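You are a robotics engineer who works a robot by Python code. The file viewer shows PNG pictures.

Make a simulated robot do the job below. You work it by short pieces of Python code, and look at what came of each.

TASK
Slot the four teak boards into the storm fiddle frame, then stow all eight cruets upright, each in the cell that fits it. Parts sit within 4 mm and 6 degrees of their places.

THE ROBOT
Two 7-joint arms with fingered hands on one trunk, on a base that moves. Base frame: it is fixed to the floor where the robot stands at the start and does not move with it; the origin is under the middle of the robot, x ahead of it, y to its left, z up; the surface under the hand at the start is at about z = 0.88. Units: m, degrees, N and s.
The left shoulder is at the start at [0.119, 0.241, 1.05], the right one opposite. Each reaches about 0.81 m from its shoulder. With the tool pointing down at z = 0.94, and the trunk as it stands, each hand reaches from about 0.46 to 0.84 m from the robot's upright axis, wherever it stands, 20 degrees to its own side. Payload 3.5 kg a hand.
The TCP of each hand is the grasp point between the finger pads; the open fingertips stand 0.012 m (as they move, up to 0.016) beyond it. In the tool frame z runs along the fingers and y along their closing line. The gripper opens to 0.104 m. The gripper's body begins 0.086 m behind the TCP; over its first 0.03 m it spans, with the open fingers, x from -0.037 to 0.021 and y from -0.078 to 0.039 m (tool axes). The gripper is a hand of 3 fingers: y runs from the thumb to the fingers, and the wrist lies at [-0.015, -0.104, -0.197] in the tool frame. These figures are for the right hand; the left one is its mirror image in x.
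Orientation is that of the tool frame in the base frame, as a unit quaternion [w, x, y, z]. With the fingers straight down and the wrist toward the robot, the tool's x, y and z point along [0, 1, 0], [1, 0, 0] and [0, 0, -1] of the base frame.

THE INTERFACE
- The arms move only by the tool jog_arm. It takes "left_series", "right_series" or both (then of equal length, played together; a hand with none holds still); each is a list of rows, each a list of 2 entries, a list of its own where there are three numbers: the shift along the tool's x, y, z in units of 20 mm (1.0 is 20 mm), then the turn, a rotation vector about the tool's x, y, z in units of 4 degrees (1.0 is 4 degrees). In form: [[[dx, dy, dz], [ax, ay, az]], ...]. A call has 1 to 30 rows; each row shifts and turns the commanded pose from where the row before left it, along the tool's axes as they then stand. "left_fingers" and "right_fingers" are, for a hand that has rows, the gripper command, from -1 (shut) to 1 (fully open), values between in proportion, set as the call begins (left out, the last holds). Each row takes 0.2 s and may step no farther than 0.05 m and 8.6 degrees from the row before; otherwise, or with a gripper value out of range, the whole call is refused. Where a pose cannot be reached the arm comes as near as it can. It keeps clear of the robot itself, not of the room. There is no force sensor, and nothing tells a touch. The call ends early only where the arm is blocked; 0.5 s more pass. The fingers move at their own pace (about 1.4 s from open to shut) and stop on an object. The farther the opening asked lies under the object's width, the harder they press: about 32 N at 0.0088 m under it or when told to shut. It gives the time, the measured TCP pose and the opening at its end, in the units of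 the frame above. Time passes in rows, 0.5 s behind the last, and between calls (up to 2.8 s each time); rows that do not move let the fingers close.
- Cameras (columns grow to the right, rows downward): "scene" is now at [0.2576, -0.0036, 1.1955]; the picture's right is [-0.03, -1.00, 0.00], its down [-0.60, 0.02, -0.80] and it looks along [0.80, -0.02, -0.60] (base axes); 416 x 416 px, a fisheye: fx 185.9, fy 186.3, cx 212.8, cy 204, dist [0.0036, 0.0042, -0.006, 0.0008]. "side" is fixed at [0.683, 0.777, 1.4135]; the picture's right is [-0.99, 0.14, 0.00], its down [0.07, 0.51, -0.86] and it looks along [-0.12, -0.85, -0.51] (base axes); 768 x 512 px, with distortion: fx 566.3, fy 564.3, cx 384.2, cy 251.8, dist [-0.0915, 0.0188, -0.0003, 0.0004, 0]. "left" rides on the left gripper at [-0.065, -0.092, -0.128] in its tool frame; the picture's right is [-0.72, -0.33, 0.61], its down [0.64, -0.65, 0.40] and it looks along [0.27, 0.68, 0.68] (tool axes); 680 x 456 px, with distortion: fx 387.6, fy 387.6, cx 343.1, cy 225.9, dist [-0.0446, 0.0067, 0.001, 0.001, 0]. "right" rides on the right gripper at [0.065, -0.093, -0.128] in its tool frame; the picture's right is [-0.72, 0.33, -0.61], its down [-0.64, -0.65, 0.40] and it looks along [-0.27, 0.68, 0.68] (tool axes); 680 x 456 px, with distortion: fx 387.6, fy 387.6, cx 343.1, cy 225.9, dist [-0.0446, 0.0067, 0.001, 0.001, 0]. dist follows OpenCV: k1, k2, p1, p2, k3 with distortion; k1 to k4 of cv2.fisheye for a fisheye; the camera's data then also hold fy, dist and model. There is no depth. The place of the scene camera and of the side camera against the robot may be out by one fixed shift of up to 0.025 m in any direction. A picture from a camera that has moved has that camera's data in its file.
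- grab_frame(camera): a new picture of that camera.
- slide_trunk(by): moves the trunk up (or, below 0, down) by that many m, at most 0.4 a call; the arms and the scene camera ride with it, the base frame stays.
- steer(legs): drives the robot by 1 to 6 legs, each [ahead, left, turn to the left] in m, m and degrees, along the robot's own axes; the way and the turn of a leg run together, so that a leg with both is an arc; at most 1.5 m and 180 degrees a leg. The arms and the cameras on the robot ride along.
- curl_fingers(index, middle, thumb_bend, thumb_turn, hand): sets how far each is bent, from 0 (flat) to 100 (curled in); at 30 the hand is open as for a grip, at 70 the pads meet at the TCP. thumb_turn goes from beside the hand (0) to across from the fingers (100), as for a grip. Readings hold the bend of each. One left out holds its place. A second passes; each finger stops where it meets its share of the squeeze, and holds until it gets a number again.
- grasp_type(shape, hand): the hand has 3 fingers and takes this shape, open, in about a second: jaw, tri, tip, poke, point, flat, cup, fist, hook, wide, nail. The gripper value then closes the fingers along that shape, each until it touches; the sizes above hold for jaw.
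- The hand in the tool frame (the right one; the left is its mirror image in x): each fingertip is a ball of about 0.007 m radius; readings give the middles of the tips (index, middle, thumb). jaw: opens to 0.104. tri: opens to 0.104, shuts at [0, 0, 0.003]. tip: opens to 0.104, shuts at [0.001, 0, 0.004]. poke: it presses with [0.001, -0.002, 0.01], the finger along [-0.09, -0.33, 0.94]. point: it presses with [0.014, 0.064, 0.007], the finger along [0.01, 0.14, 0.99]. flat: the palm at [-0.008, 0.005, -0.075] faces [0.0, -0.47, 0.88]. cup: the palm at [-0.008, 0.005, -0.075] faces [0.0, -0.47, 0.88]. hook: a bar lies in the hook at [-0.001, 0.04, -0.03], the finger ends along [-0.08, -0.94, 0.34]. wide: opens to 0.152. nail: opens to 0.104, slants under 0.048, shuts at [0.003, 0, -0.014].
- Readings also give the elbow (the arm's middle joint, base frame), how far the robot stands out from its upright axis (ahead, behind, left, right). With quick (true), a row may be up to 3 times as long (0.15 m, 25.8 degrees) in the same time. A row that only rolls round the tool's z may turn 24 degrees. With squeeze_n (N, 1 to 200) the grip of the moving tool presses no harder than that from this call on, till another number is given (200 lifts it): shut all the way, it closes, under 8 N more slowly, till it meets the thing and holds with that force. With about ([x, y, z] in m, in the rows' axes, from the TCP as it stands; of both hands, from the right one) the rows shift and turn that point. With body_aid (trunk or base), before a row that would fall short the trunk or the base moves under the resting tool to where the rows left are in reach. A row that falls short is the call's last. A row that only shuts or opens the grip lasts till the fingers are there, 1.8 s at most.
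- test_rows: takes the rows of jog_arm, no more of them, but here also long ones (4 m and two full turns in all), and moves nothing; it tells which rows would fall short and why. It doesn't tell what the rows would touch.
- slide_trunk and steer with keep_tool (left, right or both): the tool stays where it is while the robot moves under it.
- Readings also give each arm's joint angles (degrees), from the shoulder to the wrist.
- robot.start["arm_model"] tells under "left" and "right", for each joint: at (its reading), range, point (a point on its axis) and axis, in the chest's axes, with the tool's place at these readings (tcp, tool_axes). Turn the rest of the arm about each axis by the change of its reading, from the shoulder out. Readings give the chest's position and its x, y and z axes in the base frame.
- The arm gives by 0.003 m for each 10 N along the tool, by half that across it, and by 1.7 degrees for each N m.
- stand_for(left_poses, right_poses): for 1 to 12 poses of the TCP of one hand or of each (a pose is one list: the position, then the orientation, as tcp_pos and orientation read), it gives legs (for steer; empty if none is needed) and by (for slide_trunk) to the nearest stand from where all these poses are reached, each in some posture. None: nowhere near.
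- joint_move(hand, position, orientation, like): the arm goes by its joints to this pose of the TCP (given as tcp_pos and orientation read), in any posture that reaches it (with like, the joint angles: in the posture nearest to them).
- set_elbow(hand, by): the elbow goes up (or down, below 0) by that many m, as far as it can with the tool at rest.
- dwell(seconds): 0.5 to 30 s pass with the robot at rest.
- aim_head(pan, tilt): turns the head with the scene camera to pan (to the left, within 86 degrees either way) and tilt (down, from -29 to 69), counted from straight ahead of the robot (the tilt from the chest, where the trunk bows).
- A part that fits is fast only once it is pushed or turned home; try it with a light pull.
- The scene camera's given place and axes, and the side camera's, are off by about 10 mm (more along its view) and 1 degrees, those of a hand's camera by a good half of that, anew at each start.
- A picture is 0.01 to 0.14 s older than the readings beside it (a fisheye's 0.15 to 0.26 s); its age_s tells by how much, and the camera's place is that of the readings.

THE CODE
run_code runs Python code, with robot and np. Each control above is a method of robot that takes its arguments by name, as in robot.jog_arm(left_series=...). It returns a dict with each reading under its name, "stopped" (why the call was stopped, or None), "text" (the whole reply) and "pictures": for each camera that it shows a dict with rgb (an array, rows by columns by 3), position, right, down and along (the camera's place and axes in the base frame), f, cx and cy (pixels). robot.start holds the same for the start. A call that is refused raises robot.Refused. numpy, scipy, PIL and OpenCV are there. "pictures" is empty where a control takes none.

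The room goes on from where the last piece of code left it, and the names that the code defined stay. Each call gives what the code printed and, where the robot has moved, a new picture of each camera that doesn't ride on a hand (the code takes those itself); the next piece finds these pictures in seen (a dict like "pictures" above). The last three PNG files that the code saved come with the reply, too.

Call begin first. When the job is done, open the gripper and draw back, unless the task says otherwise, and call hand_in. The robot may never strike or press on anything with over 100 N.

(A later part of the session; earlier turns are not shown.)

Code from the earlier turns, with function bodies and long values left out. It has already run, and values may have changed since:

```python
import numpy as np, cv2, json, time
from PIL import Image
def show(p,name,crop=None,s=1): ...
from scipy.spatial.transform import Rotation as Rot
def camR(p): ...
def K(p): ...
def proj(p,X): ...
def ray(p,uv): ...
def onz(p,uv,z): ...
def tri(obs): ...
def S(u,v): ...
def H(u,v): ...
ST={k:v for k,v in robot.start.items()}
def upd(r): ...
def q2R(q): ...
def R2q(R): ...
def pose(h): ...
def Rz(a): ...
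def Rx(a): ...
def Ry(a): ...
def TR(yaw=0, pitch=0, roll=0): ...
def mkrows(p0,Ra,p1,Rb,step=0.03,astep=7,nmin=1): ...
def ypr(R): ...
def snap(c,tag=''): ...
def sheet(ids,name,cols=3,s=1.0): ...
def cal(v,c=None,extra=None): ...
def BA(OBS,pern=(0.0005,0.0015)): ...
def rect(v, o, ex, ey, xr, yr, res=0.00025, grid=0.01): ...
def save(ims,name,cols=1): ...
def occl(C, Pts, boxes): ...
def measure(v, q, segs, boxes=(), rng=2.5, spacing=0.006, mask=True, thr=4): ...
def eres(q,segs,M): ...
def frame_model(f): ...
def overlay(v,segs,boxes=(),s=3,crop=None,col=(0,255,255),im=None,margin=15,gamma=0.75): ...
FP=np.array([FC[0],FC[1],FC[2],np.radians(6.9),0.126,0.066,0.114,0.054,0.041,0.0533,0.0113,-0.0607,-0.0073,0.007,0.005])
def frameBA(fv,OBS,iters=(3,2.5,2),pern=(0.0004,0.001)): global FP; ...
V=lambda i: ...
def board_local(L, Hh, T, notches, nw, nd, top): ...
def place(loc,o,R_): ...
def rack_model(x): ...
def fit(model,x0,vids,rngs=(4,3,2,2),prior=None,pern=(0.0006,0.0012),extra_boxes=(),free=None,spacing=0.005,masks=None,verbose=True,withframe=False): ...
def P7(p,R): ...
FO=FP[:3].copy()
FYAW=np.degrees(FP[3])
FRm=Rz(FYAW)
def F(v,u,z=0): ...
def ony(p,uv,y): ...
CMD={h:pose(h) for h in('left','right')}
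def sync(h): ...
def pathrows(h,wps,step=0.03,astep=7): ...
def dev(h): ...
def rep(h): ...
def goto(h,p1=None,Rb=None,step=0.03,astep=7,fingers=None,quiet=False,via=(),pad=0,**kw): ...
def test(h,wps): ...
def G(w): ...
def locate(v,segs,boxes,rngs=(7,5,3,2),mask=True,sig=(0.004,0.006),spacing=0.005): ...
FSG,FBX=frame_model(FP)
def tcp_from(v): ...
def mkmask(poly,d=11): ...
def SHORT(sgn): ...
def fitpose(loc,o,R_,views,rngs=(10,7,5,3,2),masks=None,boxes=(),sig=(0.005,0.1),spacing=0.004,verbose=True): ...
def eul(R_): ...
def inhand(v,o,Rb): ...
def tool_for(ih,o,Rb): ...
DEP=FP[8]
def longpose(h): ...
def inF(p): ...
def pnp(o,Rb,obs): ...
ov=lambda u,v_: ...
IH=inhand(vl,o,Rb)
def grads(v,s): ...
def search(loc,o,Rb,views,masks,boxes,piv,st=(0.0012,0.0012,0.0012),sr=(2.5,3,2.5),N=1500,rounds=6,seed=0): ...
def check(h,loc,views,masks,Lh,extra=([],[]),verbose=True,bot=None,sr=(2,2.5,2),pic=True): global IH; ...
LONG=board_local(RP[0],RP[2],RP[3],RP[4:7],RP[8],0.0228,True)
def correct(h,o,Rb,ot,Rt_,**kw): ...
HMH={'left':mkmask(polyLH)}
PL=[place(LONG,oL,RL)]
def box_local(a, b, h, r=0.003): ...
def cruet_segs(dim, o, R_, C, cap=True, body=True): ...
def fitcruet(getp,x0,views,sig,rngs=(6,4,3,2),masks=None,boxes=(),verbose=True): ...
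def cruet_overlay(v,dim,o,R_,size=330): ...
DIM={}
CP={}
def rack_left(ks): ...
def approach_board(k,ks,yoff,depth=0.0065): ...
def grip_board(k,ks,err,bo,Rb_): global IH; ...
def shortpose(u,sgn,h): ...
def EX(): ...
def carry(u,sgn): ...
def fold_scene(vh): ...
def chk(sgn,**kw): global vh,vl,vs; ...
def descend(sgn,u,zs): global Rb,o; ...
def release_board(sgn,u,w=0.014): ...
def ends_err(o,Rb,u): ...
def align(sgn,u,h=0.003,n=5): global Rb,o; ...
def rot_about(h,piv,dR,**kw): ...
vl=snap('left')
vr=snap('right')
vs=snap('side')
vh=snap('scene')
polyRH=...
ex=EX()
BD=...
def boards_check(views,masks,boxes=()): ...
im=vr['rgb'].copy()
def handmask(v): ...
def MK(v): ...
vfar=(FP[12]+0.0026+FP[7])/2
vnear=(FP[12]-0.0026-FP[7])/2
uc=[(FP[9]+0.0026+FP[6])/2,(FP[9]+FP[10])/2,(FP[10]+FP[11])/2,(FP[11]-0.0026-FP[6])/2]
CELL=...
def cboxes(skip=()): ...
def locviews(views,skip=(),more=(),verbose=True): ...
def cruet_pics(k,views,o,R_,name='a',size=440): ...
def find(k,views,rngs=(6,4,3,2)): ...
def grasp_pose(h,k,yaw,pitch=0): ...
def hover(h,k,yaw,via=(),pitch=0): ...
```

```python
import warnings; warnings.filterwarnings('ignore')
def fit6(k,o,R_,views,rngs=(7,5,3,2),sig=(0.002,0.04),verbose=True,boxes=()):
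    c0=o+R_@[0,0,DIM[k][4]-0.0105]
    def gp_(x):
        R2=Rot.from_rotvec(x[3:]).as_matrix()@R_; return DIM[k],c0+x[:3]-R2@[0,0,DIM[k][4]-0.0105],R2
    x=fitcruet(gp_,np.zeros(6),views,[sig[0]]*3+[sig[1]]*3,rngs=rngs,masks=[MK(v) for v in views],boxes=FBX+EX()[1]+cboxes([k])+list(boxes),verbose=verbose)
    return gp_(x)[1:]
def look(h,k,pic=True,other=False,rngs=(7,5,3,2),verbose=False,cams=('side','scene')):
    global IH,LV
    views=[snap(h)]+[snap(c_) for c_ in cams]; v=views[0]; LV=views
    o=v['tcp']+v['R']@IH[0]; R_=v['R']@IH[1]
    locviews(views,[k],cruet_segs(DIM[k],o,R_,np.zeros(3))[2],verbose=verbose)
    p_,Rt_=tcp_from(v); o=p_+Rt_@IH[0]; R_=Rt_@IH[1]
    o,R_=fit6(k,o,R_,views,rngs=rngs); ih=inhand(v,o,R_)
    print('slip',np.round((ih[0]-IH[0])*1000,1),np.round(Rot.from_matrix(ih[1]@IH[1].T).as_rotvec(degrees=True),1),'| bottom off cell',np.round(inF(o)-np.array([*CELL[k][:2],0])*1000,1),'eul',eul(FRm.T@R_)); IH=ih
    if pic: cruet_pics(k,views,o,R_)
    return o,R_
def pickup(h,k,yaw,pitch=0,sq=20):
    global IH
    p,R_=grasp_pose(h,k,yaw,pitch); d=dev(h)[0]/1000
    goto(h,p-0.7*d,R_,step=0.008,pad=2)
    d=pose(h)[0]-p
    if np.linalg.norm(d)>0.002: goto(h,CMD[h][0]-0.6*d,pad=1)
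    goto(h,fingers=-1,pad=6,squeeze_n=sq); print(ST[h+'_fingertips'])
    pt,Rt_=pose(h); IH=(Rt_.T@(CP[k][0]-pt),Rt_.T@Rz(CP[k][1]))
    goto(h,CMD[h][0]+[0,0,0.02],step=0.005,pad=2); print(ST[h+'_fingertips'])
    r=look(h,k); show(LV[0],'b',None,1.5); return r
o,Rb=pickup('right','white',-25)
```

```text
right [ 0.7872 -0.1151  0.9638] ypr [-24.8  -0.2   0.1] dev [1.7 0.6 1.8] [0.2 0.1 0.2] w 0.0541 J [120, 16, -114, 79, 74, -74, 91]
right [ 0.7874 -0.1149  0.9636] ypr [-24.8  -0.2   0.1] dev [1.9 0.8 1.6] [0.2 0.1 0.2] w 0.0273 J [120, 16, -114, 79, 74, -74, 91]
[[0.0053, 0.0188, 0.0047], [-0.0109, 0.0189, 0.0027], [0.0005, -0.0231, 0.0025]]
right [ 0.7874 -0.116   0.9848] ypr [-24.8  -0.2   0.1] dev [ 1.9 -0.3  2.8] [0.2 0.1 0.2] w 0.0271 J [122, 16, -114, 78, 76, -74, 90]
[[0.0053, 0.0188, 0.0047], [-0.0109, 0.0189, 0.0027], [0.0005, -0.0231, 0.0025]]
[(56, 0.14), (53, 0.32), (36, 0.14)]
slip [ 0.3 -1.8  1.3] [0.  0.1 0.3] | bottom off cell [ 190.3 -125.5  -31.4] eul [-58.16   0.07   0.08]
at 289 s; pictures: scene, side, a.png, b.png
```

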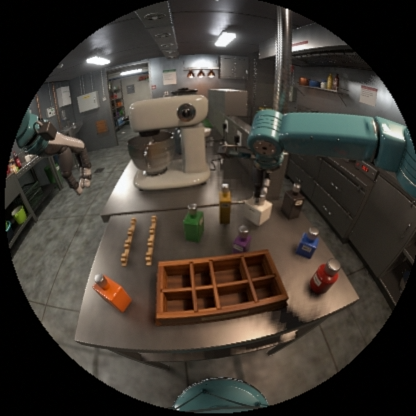

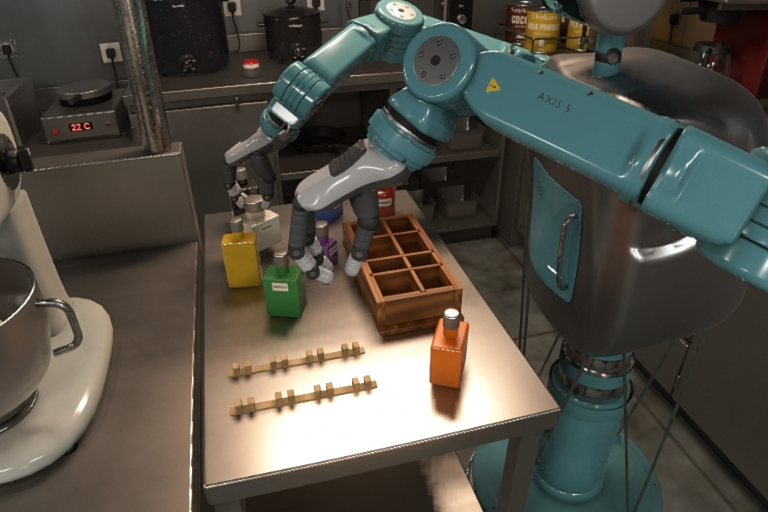

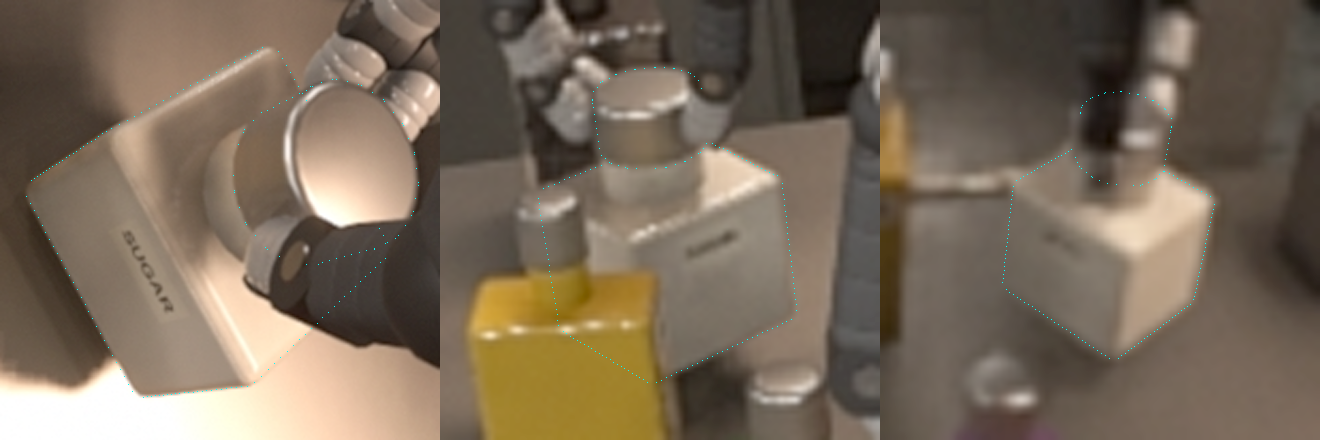

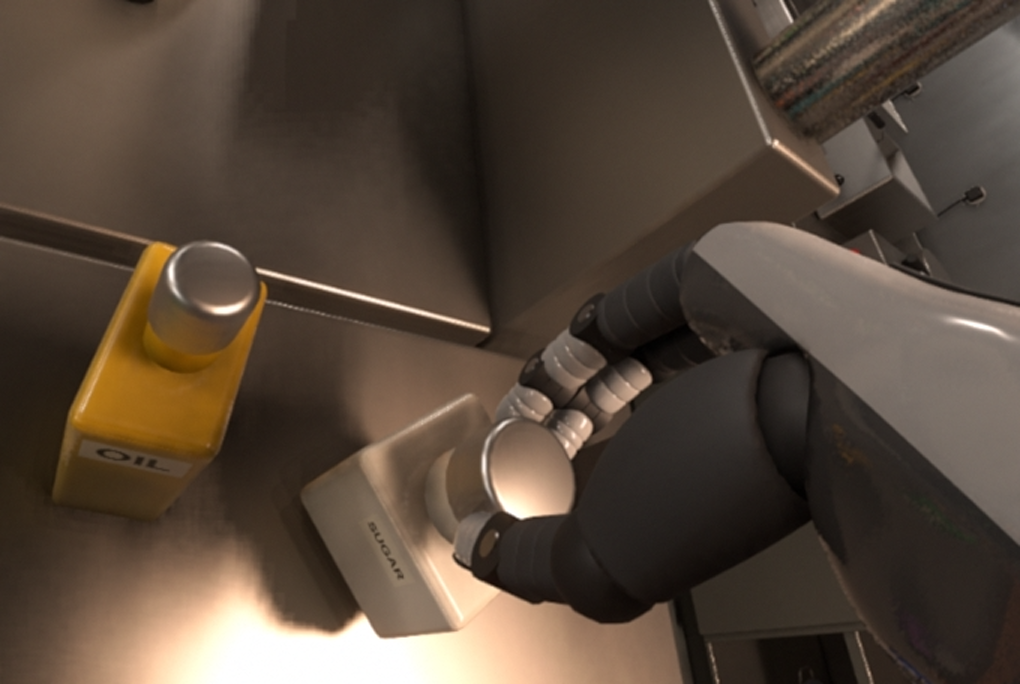

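```python
def cellpose(k,h): return F(CELL[k][0],CELL[k][1],h),Rz(FYAW+CELL[k][2])
def carry_c(h,k,zb,via=()):
    pT,RT=tool_for(IH,*cellpose(k,0.008)); dz=zb-(FO[2]+0.008); print(pT,ypr(RT))
    p=CMD[h][0].copy(); p[2]=pT[2]+dz
    wps=[(p,CMD[h][1])]+[(np.r_[w[0][:2],p[2]],w[1]) for w in via]+[(pT+[0,0,dz],RT)]
    t=test(h,wps+[(pT,RT),(pT-[0,0,0.052],RT)])
    if not t.startswith('every'): raise RuntimeError(t)
    goto(h,*wps[0],step=0.015,quiet=True)
    goto(h,*wps[-1],via=wps[1:-1],step=0.018,astep=5,pad=1,quiet=True)
    goto(h,pT+[0,0,0.0],RT,step=0.012,pad=3); print(ST[h+'_elbow'],ST[h+'_fingertips'])
    r=look(h,k); show(LV[0],'b',None,1.5); return r
o,Rb=carry_c('right','white',0.985)
```

```text
[ 0.5811 -0.0123  1.0242] [33.3497 -0.1627  0.0218]
right [ 0.5828 -0.0126  1.0246] ypr [33.3 -0.   0.3] dev [ 1.7 -0.3  0.4] [ 0.3 -0.  -0.1] w 0.0271 J [129, 28, -100, 122, 78, -62, 68]
[0.4757, -0.3624, 1.2571] [[0.0053, 0.0188, 0.0047], [-0.0109, 0.0189, 0.0027], [0.0005, -0.0231, 0.0025]]
[(55, 0.31), (58, 0.27), (76, 0.26)]
slip [ 1.2  0.3 -0.5] [0.3 0.4 0.1] | bottom off cell [2.3 0.3 9.2] eul [-0.14  0.37  0.58]
at 295 s; pictures: scene, side, a.png, b.png
```

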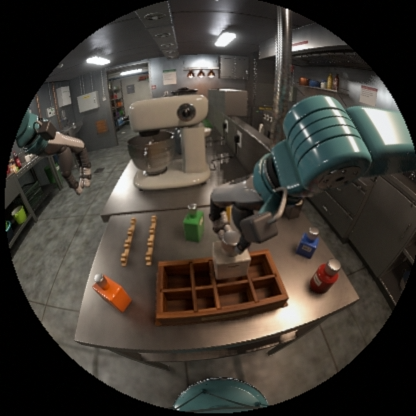

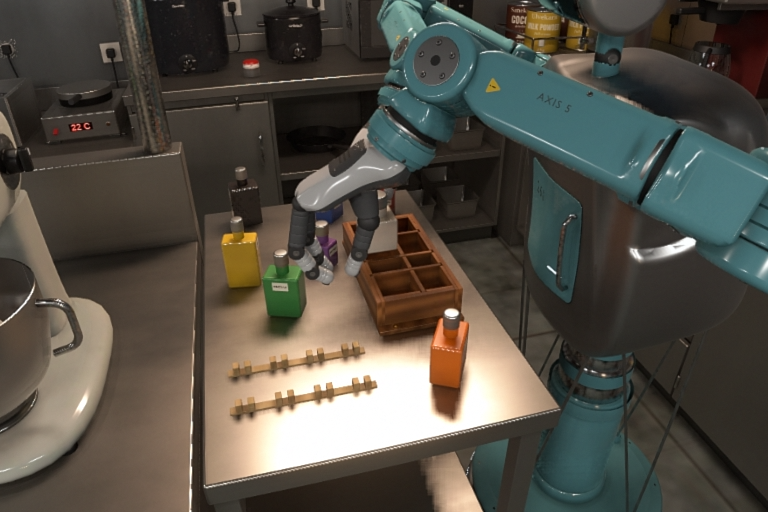

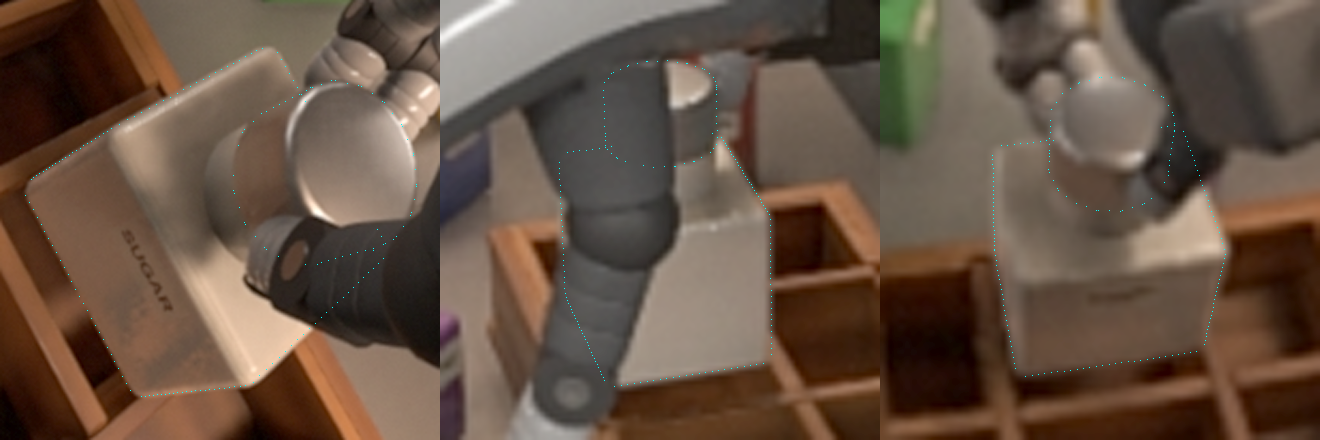

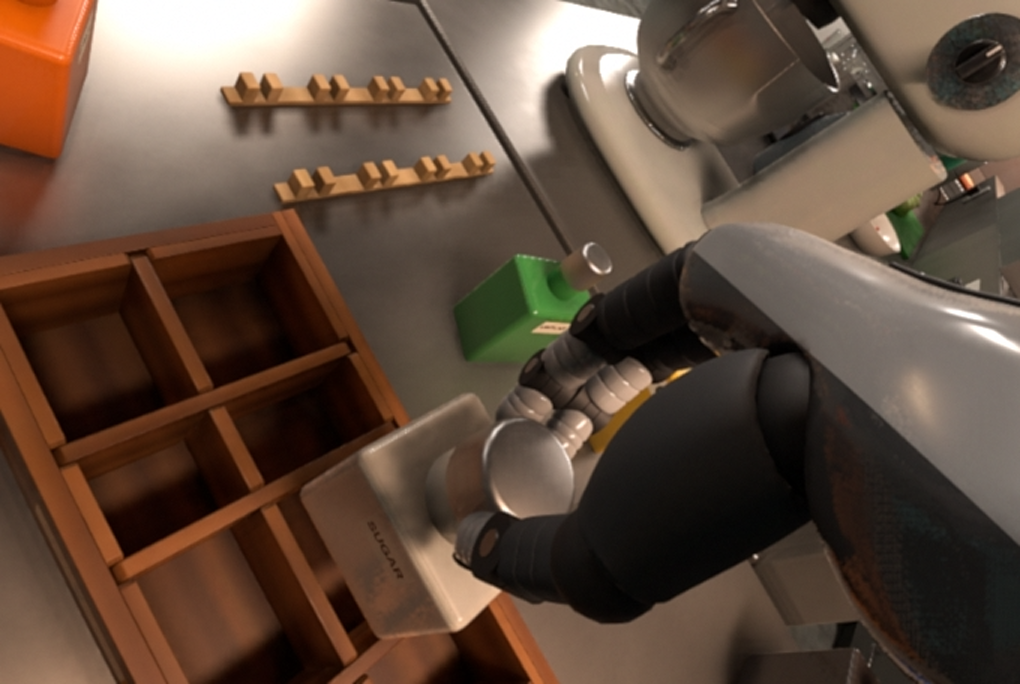

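```python
def celloff(k,o,R_): return inF(o)-np.array([*CELL[k][:2],0])*1000, Rot.from_matrix(R_@cellpose(k,0)[1].T).as_rotvec(degrees=True)
def insert(h,k,**kw):
    global o,Rb
    for it in range(4):
        d,a=celloff(k,o,Rb)
        if it>0 and np.abs(d[:2]).max()<1.0 and np.abs(a).max()<1.2: break
        ot,Rt_=cellpose(k,0.004); g=1.0 if np.abs(d[:2]).max()>2.5 else 0.75
        ot=np.r_[o[:2]+g*(ot[:2]-o[:2]),ot[2]]
        correct(h,o,Rb,ot,Rt_,step=0.003,astep=1,pad=2,quiet=True); o,Rb=look(h,k,rngs=(4,3,2),**kw)
    else: print('not aligned'); return False
    for zb in(-6,-24,-42):
        d,a=celloff(k,o,Rb); mv=np.r_[-0.5*d[:2],zb-d[2]]/1000
        goto(h,CMD[h][0]+FRm@mv,step=0.002 if zb==-6 else 0.003,pad=2,quiet=zb!=-42); o,Rb=look(h,k,rngs=(4,3,2),**kw); d,a=celloff(k,o,Rb)
        if abs(d[2]-zb)>2.5 or np.abs(a).max()>3: print('not following'); show(LV[0],'b',None,1.5); return False
    show(LV[0],'b',None,1.5); return True
print(insert('right','white'))
```

```text
[(59, 0.26), (55, 0.23), (63, 0.34)]
slip [ 0.6  0.8 -0.8] [-0.1 -0.1 -0. ] | bottom off cell [0.9 0.6 5. ] eul [-0.07  0.06 -0.07]
[(55, 0.19), (43, 0.38), (48, 0.47)]
slip [-2.5 -0.5 -1.1] [-0.1 -0.2  0.3] | bottom off cell [-0.8 -0.6 -5. ] eul [-0.24 -0.12 -0.24]
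[(35, 0.25), (36, 0.35), (46, 0.37)]
slip [ 0.7 -0.8 -0.1] [ 0.3  0.  -0.2] | bottom off cell [ -0.5   0.1 -23. ] eul [-0.14  0.2  -0.39]
right [ 0.5808 -0.0125  0.9719] ypr [33.4 -0.  -0.4] dev [ 1.8 -0.4  1.9] [ 0.2  0.1 -0.1] w 0.0271 J [122, 27, -105, 125, 66, -61, 74]
[(33, 0.12), (31, 1.2), (21, 0.5)]
slip [ 2.1  0.6 -0.1] [-0.1  0.3 -0.2] | bottom off cell [ -0.2   0.3 -41.7] eul [ 0.02  0.19 -0.09]
True
at 302 s; pictures: scene, side, a.png, b.png
```

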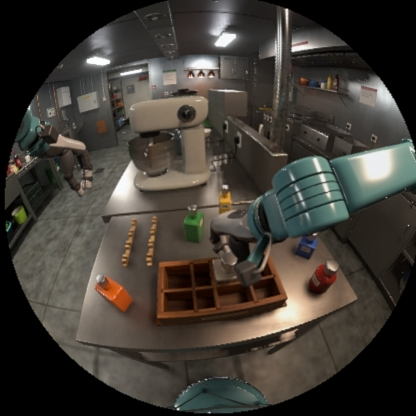

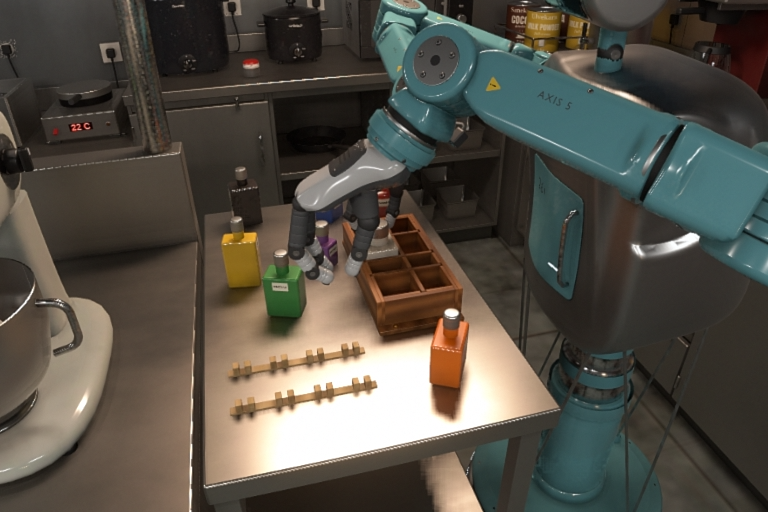

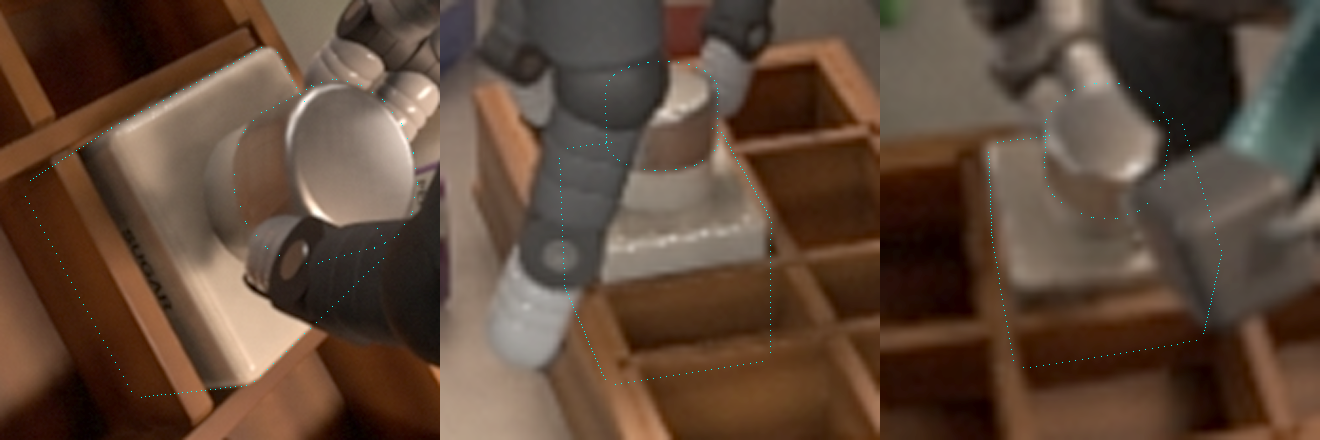

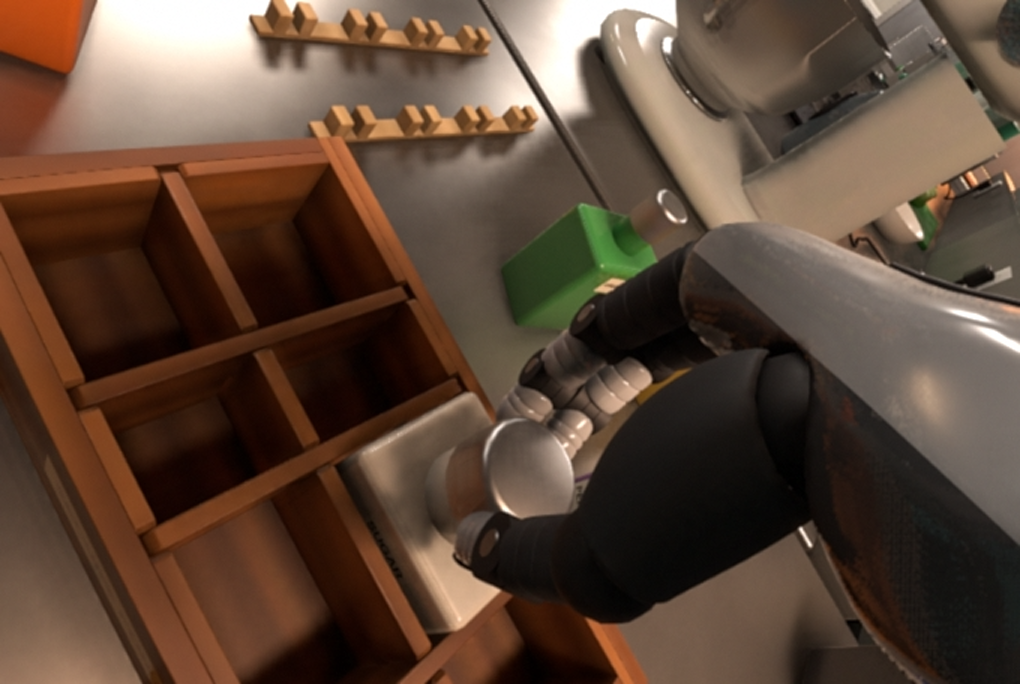

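```python
def release(h,k,extra_w=0.012,up=0.09):
    d,a=celloff(k,o,Rb)
    goto(h,CMD[h][0]+[0,0,(-43.2-0.7-d[2])/1000],step=0.001,pad=2,quiet=True)
    goto(h,fingers=G(2*DIM[k][3]+extra_w),pad=4)
    goto(h,CMD[h][0]+[0,0,0.03],step=0.006,pad=1,quiet=True)
    CP[k]=(cellpose(k,-DEP)[0],FYAW+CELL[k][2])
    views=[snap(h),snap('side'),snap('scene')]; locviews(views,verbose=False)
    o2,R2=fit6(k,CP[k][0],Rz(CP[k][1]),views,rngs=(5,3,2)); print('placed',k,[np.round(x,1) for x in celloff(k,o2,R2)]); cruet_pics(k,views,o2,R2,'c')
    CP[k]=(o2,eul(R2)[0])
    p=CMD[h][0].copy(); p[2]=max(p[2],1.06); goto(h,p,step=0.02,quiet=True)
release('right','white')
goto('right',[0.66,-0.33,1.08],TR(10))
hover('left','orange',-100,via=[([0.58,0.27,1.08],TR(-50))])
```

```text
right [ 0.5832 -0.0122  0.9693] ypr [33.4 -0.  -0.4] dev [ 4.2 -0.1  1.5] [ 0.2  0.1 -0.1] w 0.0472 J [122, 27, -105, 125, 66, -61, 74]
[(45, 0.18), (32, 1.23), (27, 0.42)]
placed white [array([ -0.1,   1.8, -42. ]), array([1.8, 0.6, 0.5])]
right [ 0.6608 -0.3306  1.0825] ypr [10.1  0.1  0.4] dev [ 0.8 -0.6  2.5] [ 0.4 -0.   0.1] w 0.0472 J [133, 70, -99, 109, 89, -73, 30]
left [0.518  0.2419 1.0039] ypr [-100.2   -0.     0.2] dev [ 0.2  1.  -3.3] [-0.  -0.2 -0.2] w 0.0372 J [122, 73, -100, 119, 130, -74, -57]
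[0.3384, 0.5208, 1.1706]
left [-0.4  0.3 -0.6  2.  -0.  -0.6] 150 0.27
scene [ 0.2  0.5 -0.3 -2.1 -0.1 -0.6] 586 0.28
[(67, 0.27), (85, 0.28), (59, 0.21)]
orange moved [ 1.  -0.5] -3.2
at 315 s; pictures: scene, side, c.png, a.png, b.png
```

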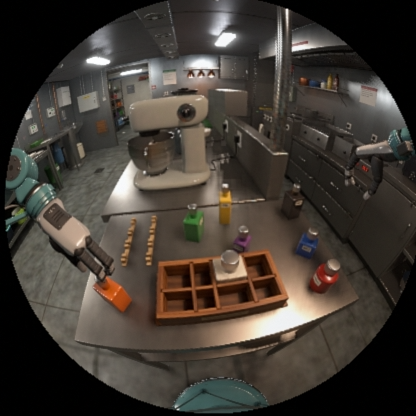

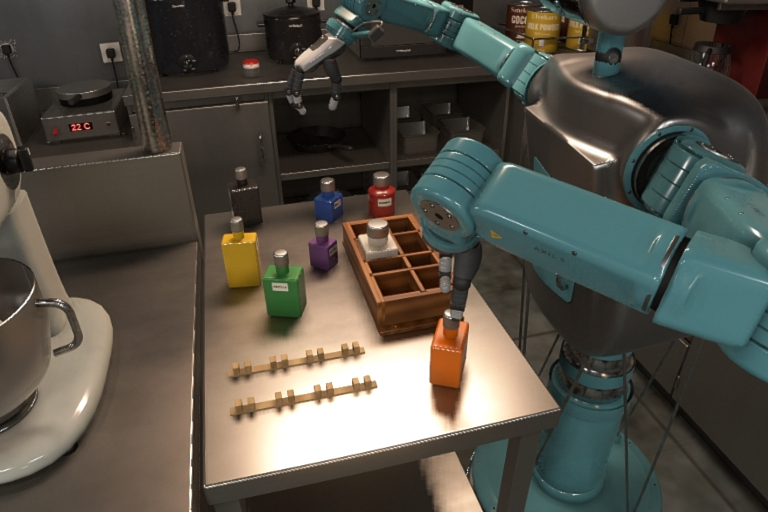

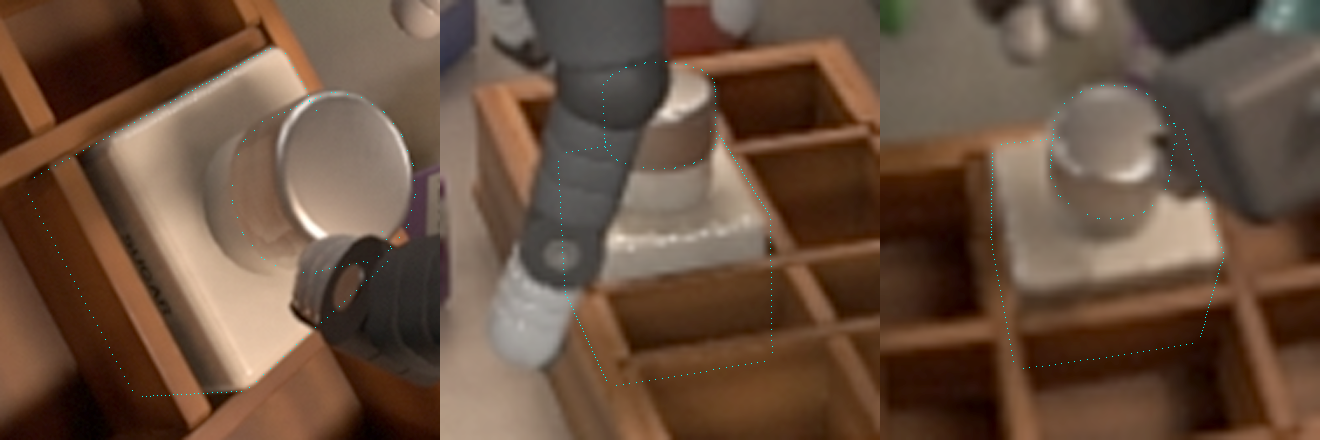

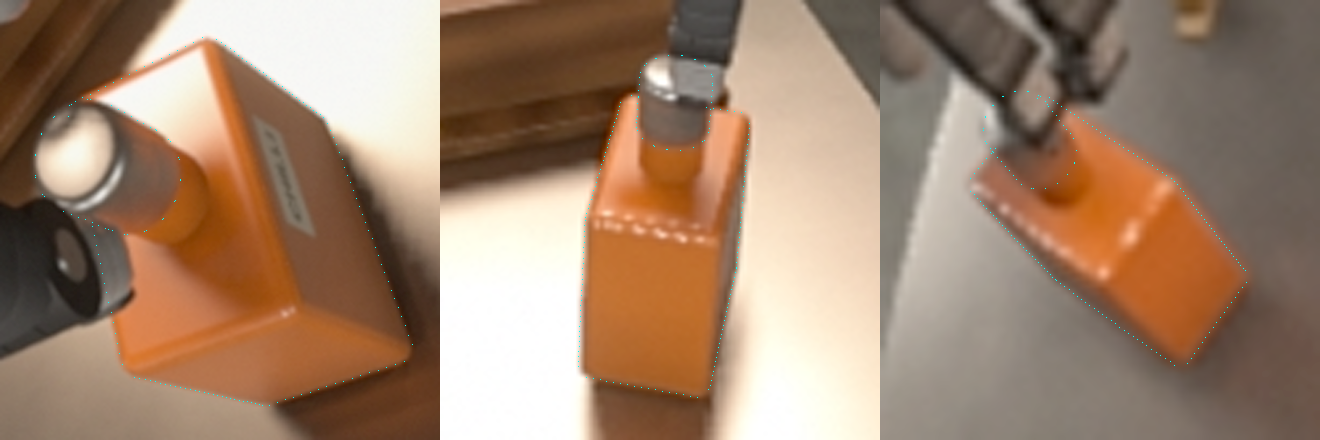

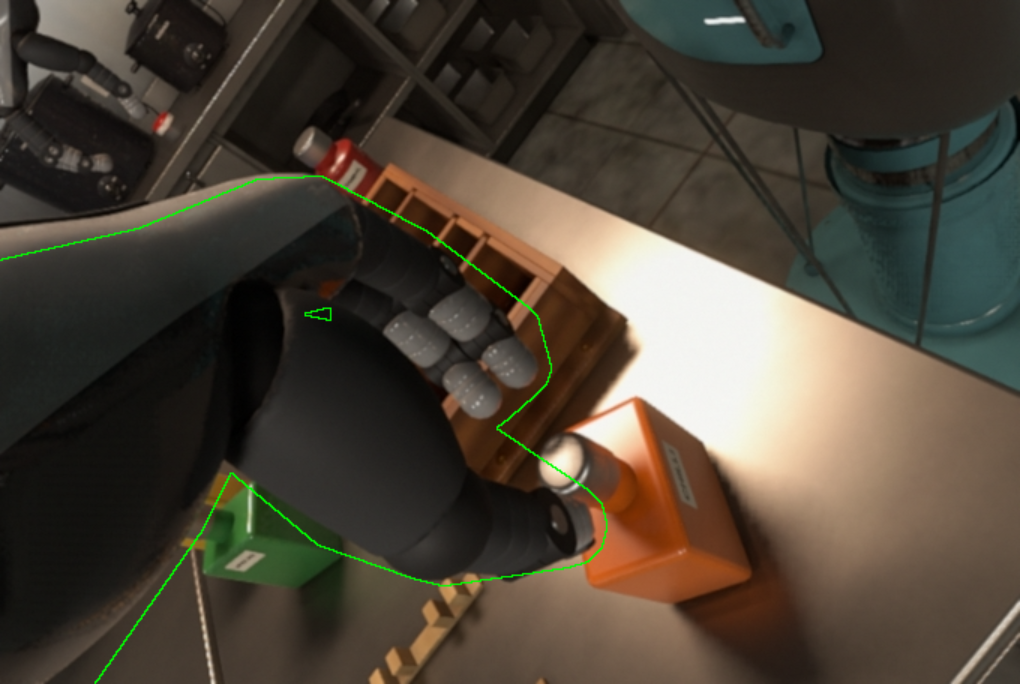

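```python
CP['white']=(cellpose('white',-DEP)[0],FYAW)
o,Rb=pickup('left','orange',-100)
assert abs(o[2]-0.9005)<0.005
o,Rb=carry_c('left','orange',0.96)
```

```text
left [0.5179 0.2419 0.9728] ypr [-100.2   -0.     0.2] dev [-0.8  2.3 -1.7] [-0.  -0.2 -0.2] w 0.0372 J [117, 73, -101, 120, 127, -70, -59]
left [0.518  0.242  0.9727] ypr [-100.2   -0.     0.2] dev [-0.7  2.4 -1.8] [-0.  -0.2 -0.2] w 0.0134 J [117, 73, -101, 120, 127, -70, -59]
[[-0.0059, 0.0155, 0.0034], [0.0113, 0.0138, 0.0039], [-0.0007, -0.0141, 0.0029]]
left [0.5184 0.2404 0.9929] ypr [-100.2   -0.     0.3] dev [-0.3  0.8 -1.6] [-0.  -0.3 -0.2] w 0.0125 J [119, 73, -99, 119, 129, -73, -58]
[[-0.0059, 0.0155, 0.0034], [0.0121, 0.014, 0.0035], [0.0, -0.0129, 0.0037]]
[(56, 0.23), (79, 0.24), (77, 0.15)]
slip [-2.2 -2.1 -1. ] [ 1.4 -1.3 -0.4] | bottom off cell [ 27.2 262.1 -30.5] eul [-29.74   1.43   1.19]
[ 0.5213 -0.0214  1.031 ] [-70.4844   1.4097   1.4933]
left [ 0.5186 -0.0209  1.0298] ypr [-71.1   1.3   1.8] dev [-2.7  0.5 -1.2] [ 0.2 -0.2 -0.6] w 0.012 J [135, 28, -104, 125, 96, -41, 29]
[0.4655, 0.3608, 1.2809] [[-0.0058, 0.0153, 0.004], [0.0121, 0.014, 0.0035], [0.0, -0.0129, 0.0037]]
[(54, 0.22), (74, 0.22), (71, 0.77)]
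slip [-0.3 -0.5  1.6] [ 0.2 -0.1  0.3] | bottom off cell [-2.4  1.   6.1] eul [-0.8  -0.18  0.73]
at 327 s; pictures: scene, side, a.png, b.png
```

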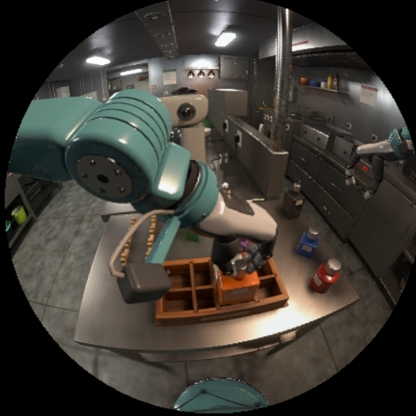

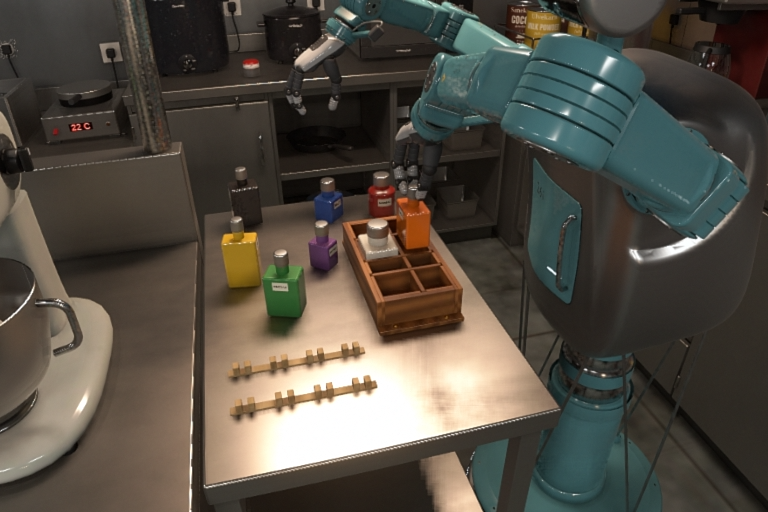

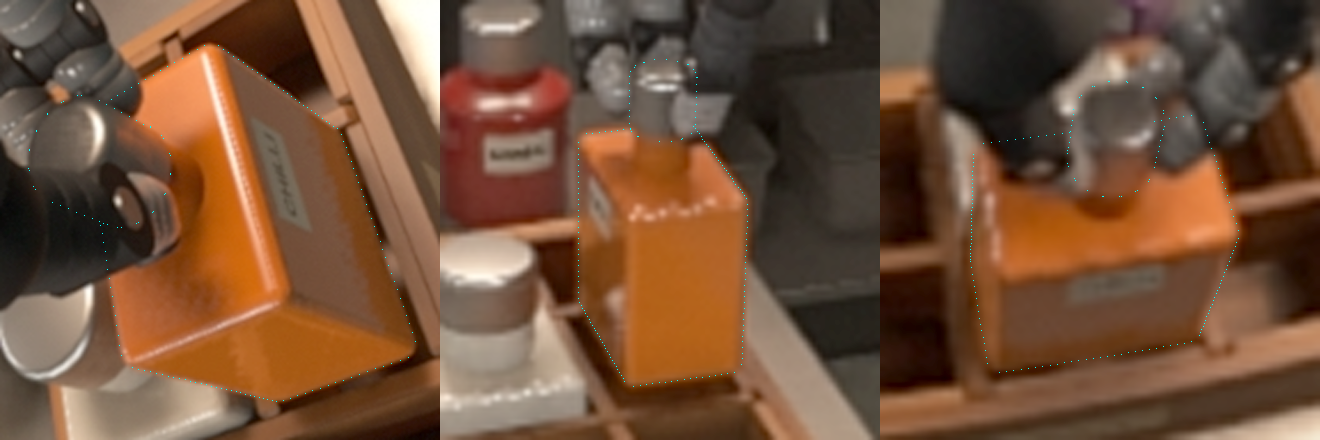

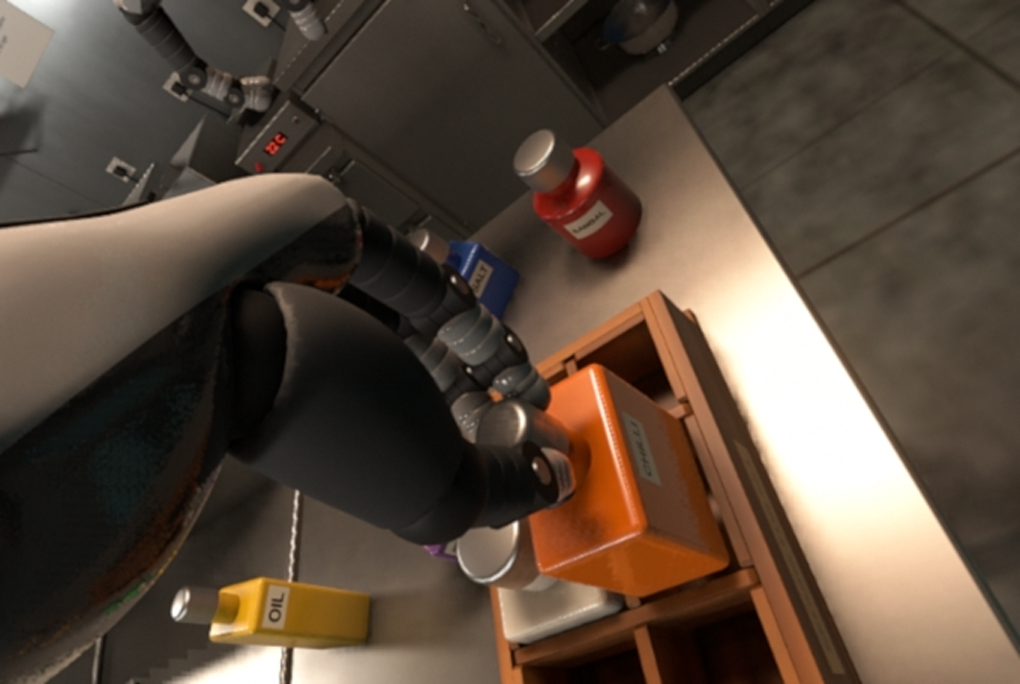

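```python
if insert('left','orange'): release('left','orange')
```

```text
[(58, 0.18), (64, 0.26), (64, 0.8)]
slip [ 1.3 -0.3 -0.9] [ 0.2  0.  -0.3] | bottom off cell [-0.1  1.   3.6] eul [ 0.17 -0.07 -0.13]
[(58, 0.22), (61, 0.13), (65, 0.66)]
slip [-0.   1.2  0.5] [-0.3  0.2  0.2] | bottom off cell [-0.  -0.8  3.5] eul [ 0.1  -0.25 -0.08]
[(45, 0.37), (57, 0.48), (69, 0.71)]
slip [-1.6 -2.1  0.4] [ 0.9 -0.8 -0.2] | bottom off cell [ 0.6  0.8 -5.9] eul [0.19 0.69 0.34]
[(28, 0.36), (39, 0.23), (35, 0.59)]
slip [ 2.   3.  -1.9] [-1.2  0.4 -0. ] | bottom off cell [  0.9  -2.  -23.9] eul [ 0.2   0.01 -0.54]
left [ 0.5209 -0.0206  0.9811] ypr [-70.3   2.    1.5] dev [-2.   0.1 -2.5] [ 0.1 -0.4 -0.5] w 0.0115 J [130, 27, -110, 127, 82, -37, 38]
[(20, 0.18), (33, 0.28), (34, 0.75)]
slip [-0.4 -1.   0.7] [ 0.6 -0.  -0.4] | bottom off cell [  0.2   0.3 -41.8] eul [ 0.59  0.29 -0.26]
left [ 0.5215 -0.0215  0.9789] ypr [-70.3   2.2   1.7] dev [-1.4 -0.8 -2.6] [-0.  -0.7 -0.5] w 0.0334 J [129, 27, -110, 127, 81, -37, 38]
[(35, 0.13), (34, 0.19), (29, 0.35)]
placed orange [array([  1.2,  -1.2, -43.1]), array([ 0.4, -0.2,  0.6])]
at 340 s; pictures: scene, side, a.png, b.png, c.png
```

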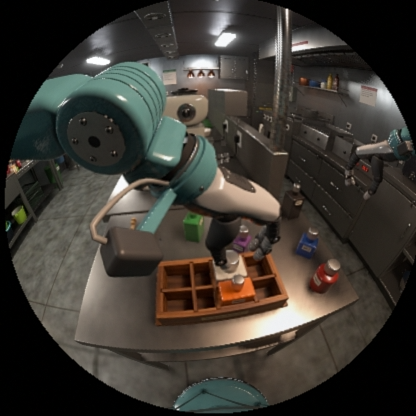

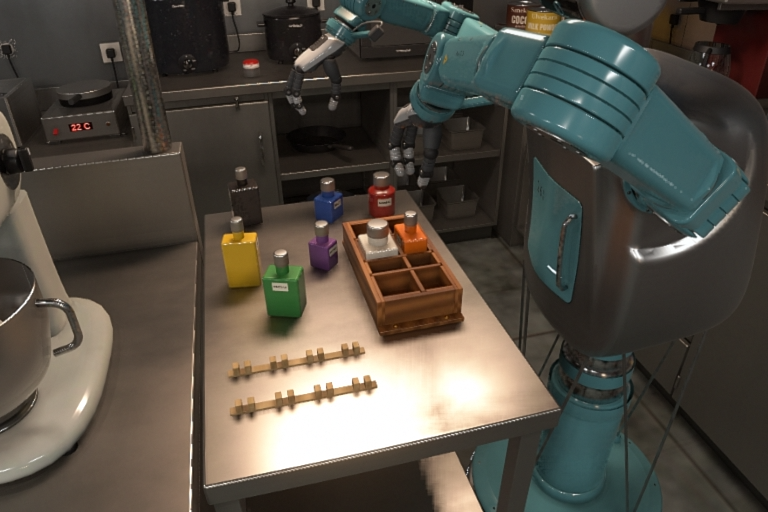

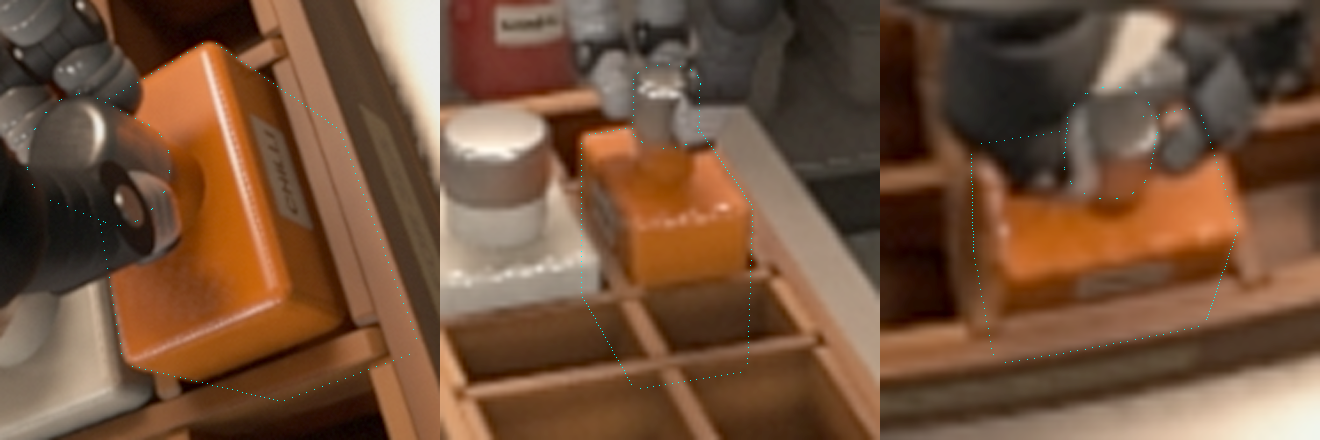

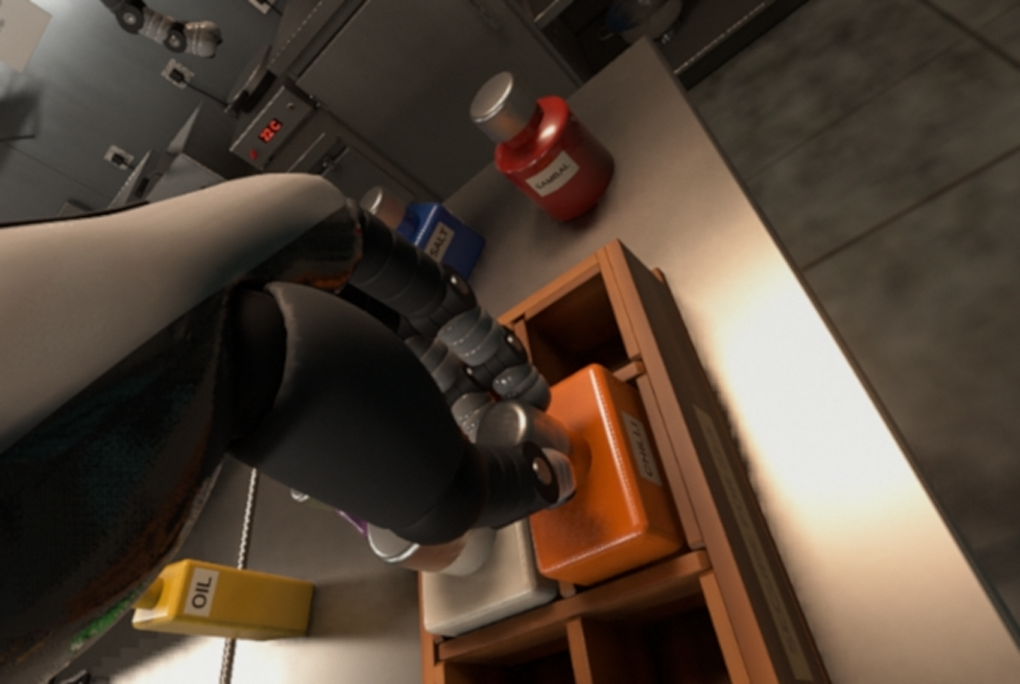

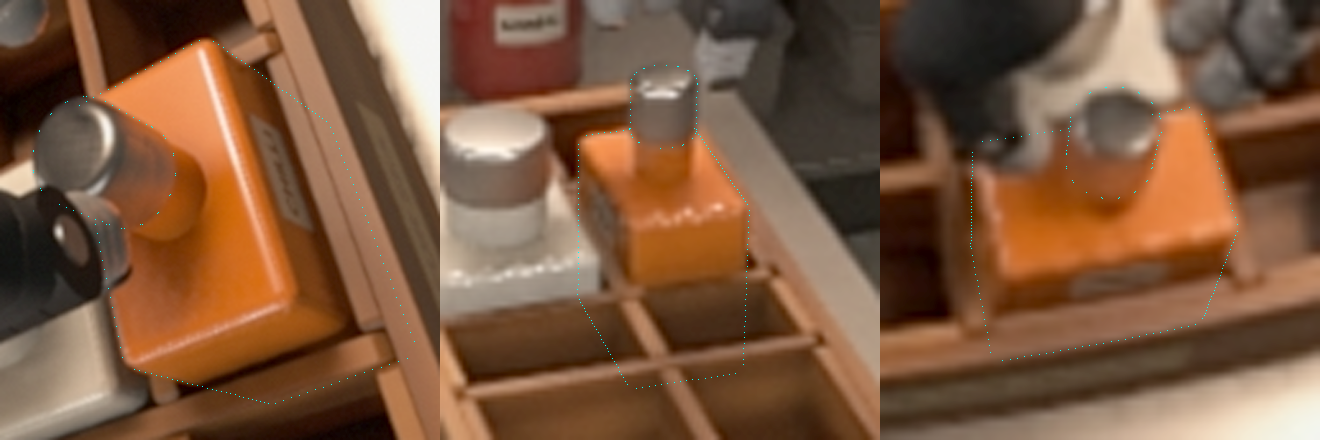

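```python
goto('left',[0.64,0.16,1.08],TR(-30))
def reach(h,k,yaw):
    p=F(CELL[k][0],CELL[k][1],-DEP+DIM[k][4]-0.007); t=test(h,[(p+[0,0,0.11],TR(yaw)),(p,TR(yaw))]); print(h,k,yaw,t[:170].split('\n')[0])
for y in(7,-20,30): reach('left','purple',y)
for y in(7,-20): reach('left','yellow',y)
for y in(-83,-50): reach('left','green',y)
for y in(7,30): reach('right','blue',y)
for y in(7,40): reach('right','soy',y)
for y in(7,30): reach('right','purple',y)
for y in(20,50): reach('right','red',y)
```

```text
left [0.6378 0.1587 1.0789] ypr [-30.    0.3  -0. ] dev [-2.2 -1.3 -1.1] [-0.1 -0.2  0. ] w 0.0334 J [143, 50, -113, 116, 97, -57, 36]
left purple 7 every row is in reach
left purple -20 every row is in reach
left purple 30 every row is in reach
left yellow 7 every row is in reach
left yellow -20 every row is in reach
left green -83 every row is in reach
left green -50 every row is in reach
right blue 7 every row is in reach
right blue 30 every row is in reach
right soy 7 every row is in reach
right soy 40 every row is in reach
right purple 7 every row is in reach
right purple 30 every row is in reach
right red 20 every row is in reach
right red 50 every row is in reach
at 342 s; pictures: scene, side
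```

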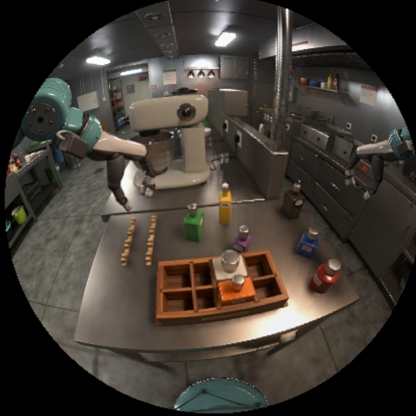

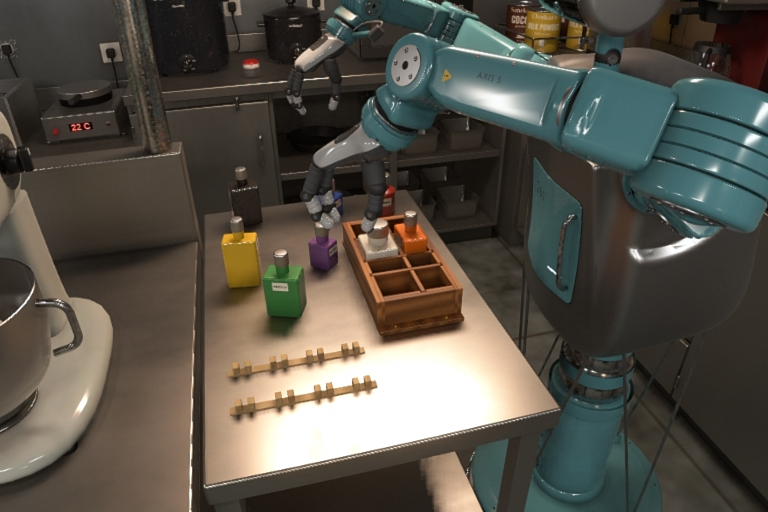

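```python
hover('left','purple',-44,via=[([0.67,-0.03,1.07],TR(-44))])
```

```text
left [ 0.669  -0.0589  0.9909] ypr [-44.2   0.1   0.3] dev [-2.  -2.4 -0.8] [ 0.1 -0.3 -0.2] w 0.0425 J [129, 12, -113, 94, 91, -42, 43]
[0.5009, 0.2769, 1.2577]
left [ 0.5 -1.  -2.3 -0.8 -0.7  0.1] 99 0.32
scene [ 0.3  0.2 -0.3 -1.4  0.2 -0.3] 528 0.28
[(46, 0.13), (54, 0.25), (35, 0.49)]
purple moved [-0.2 -0.6] 0.4
at 346 s; pictures: scene, side, a.png, b.png
```

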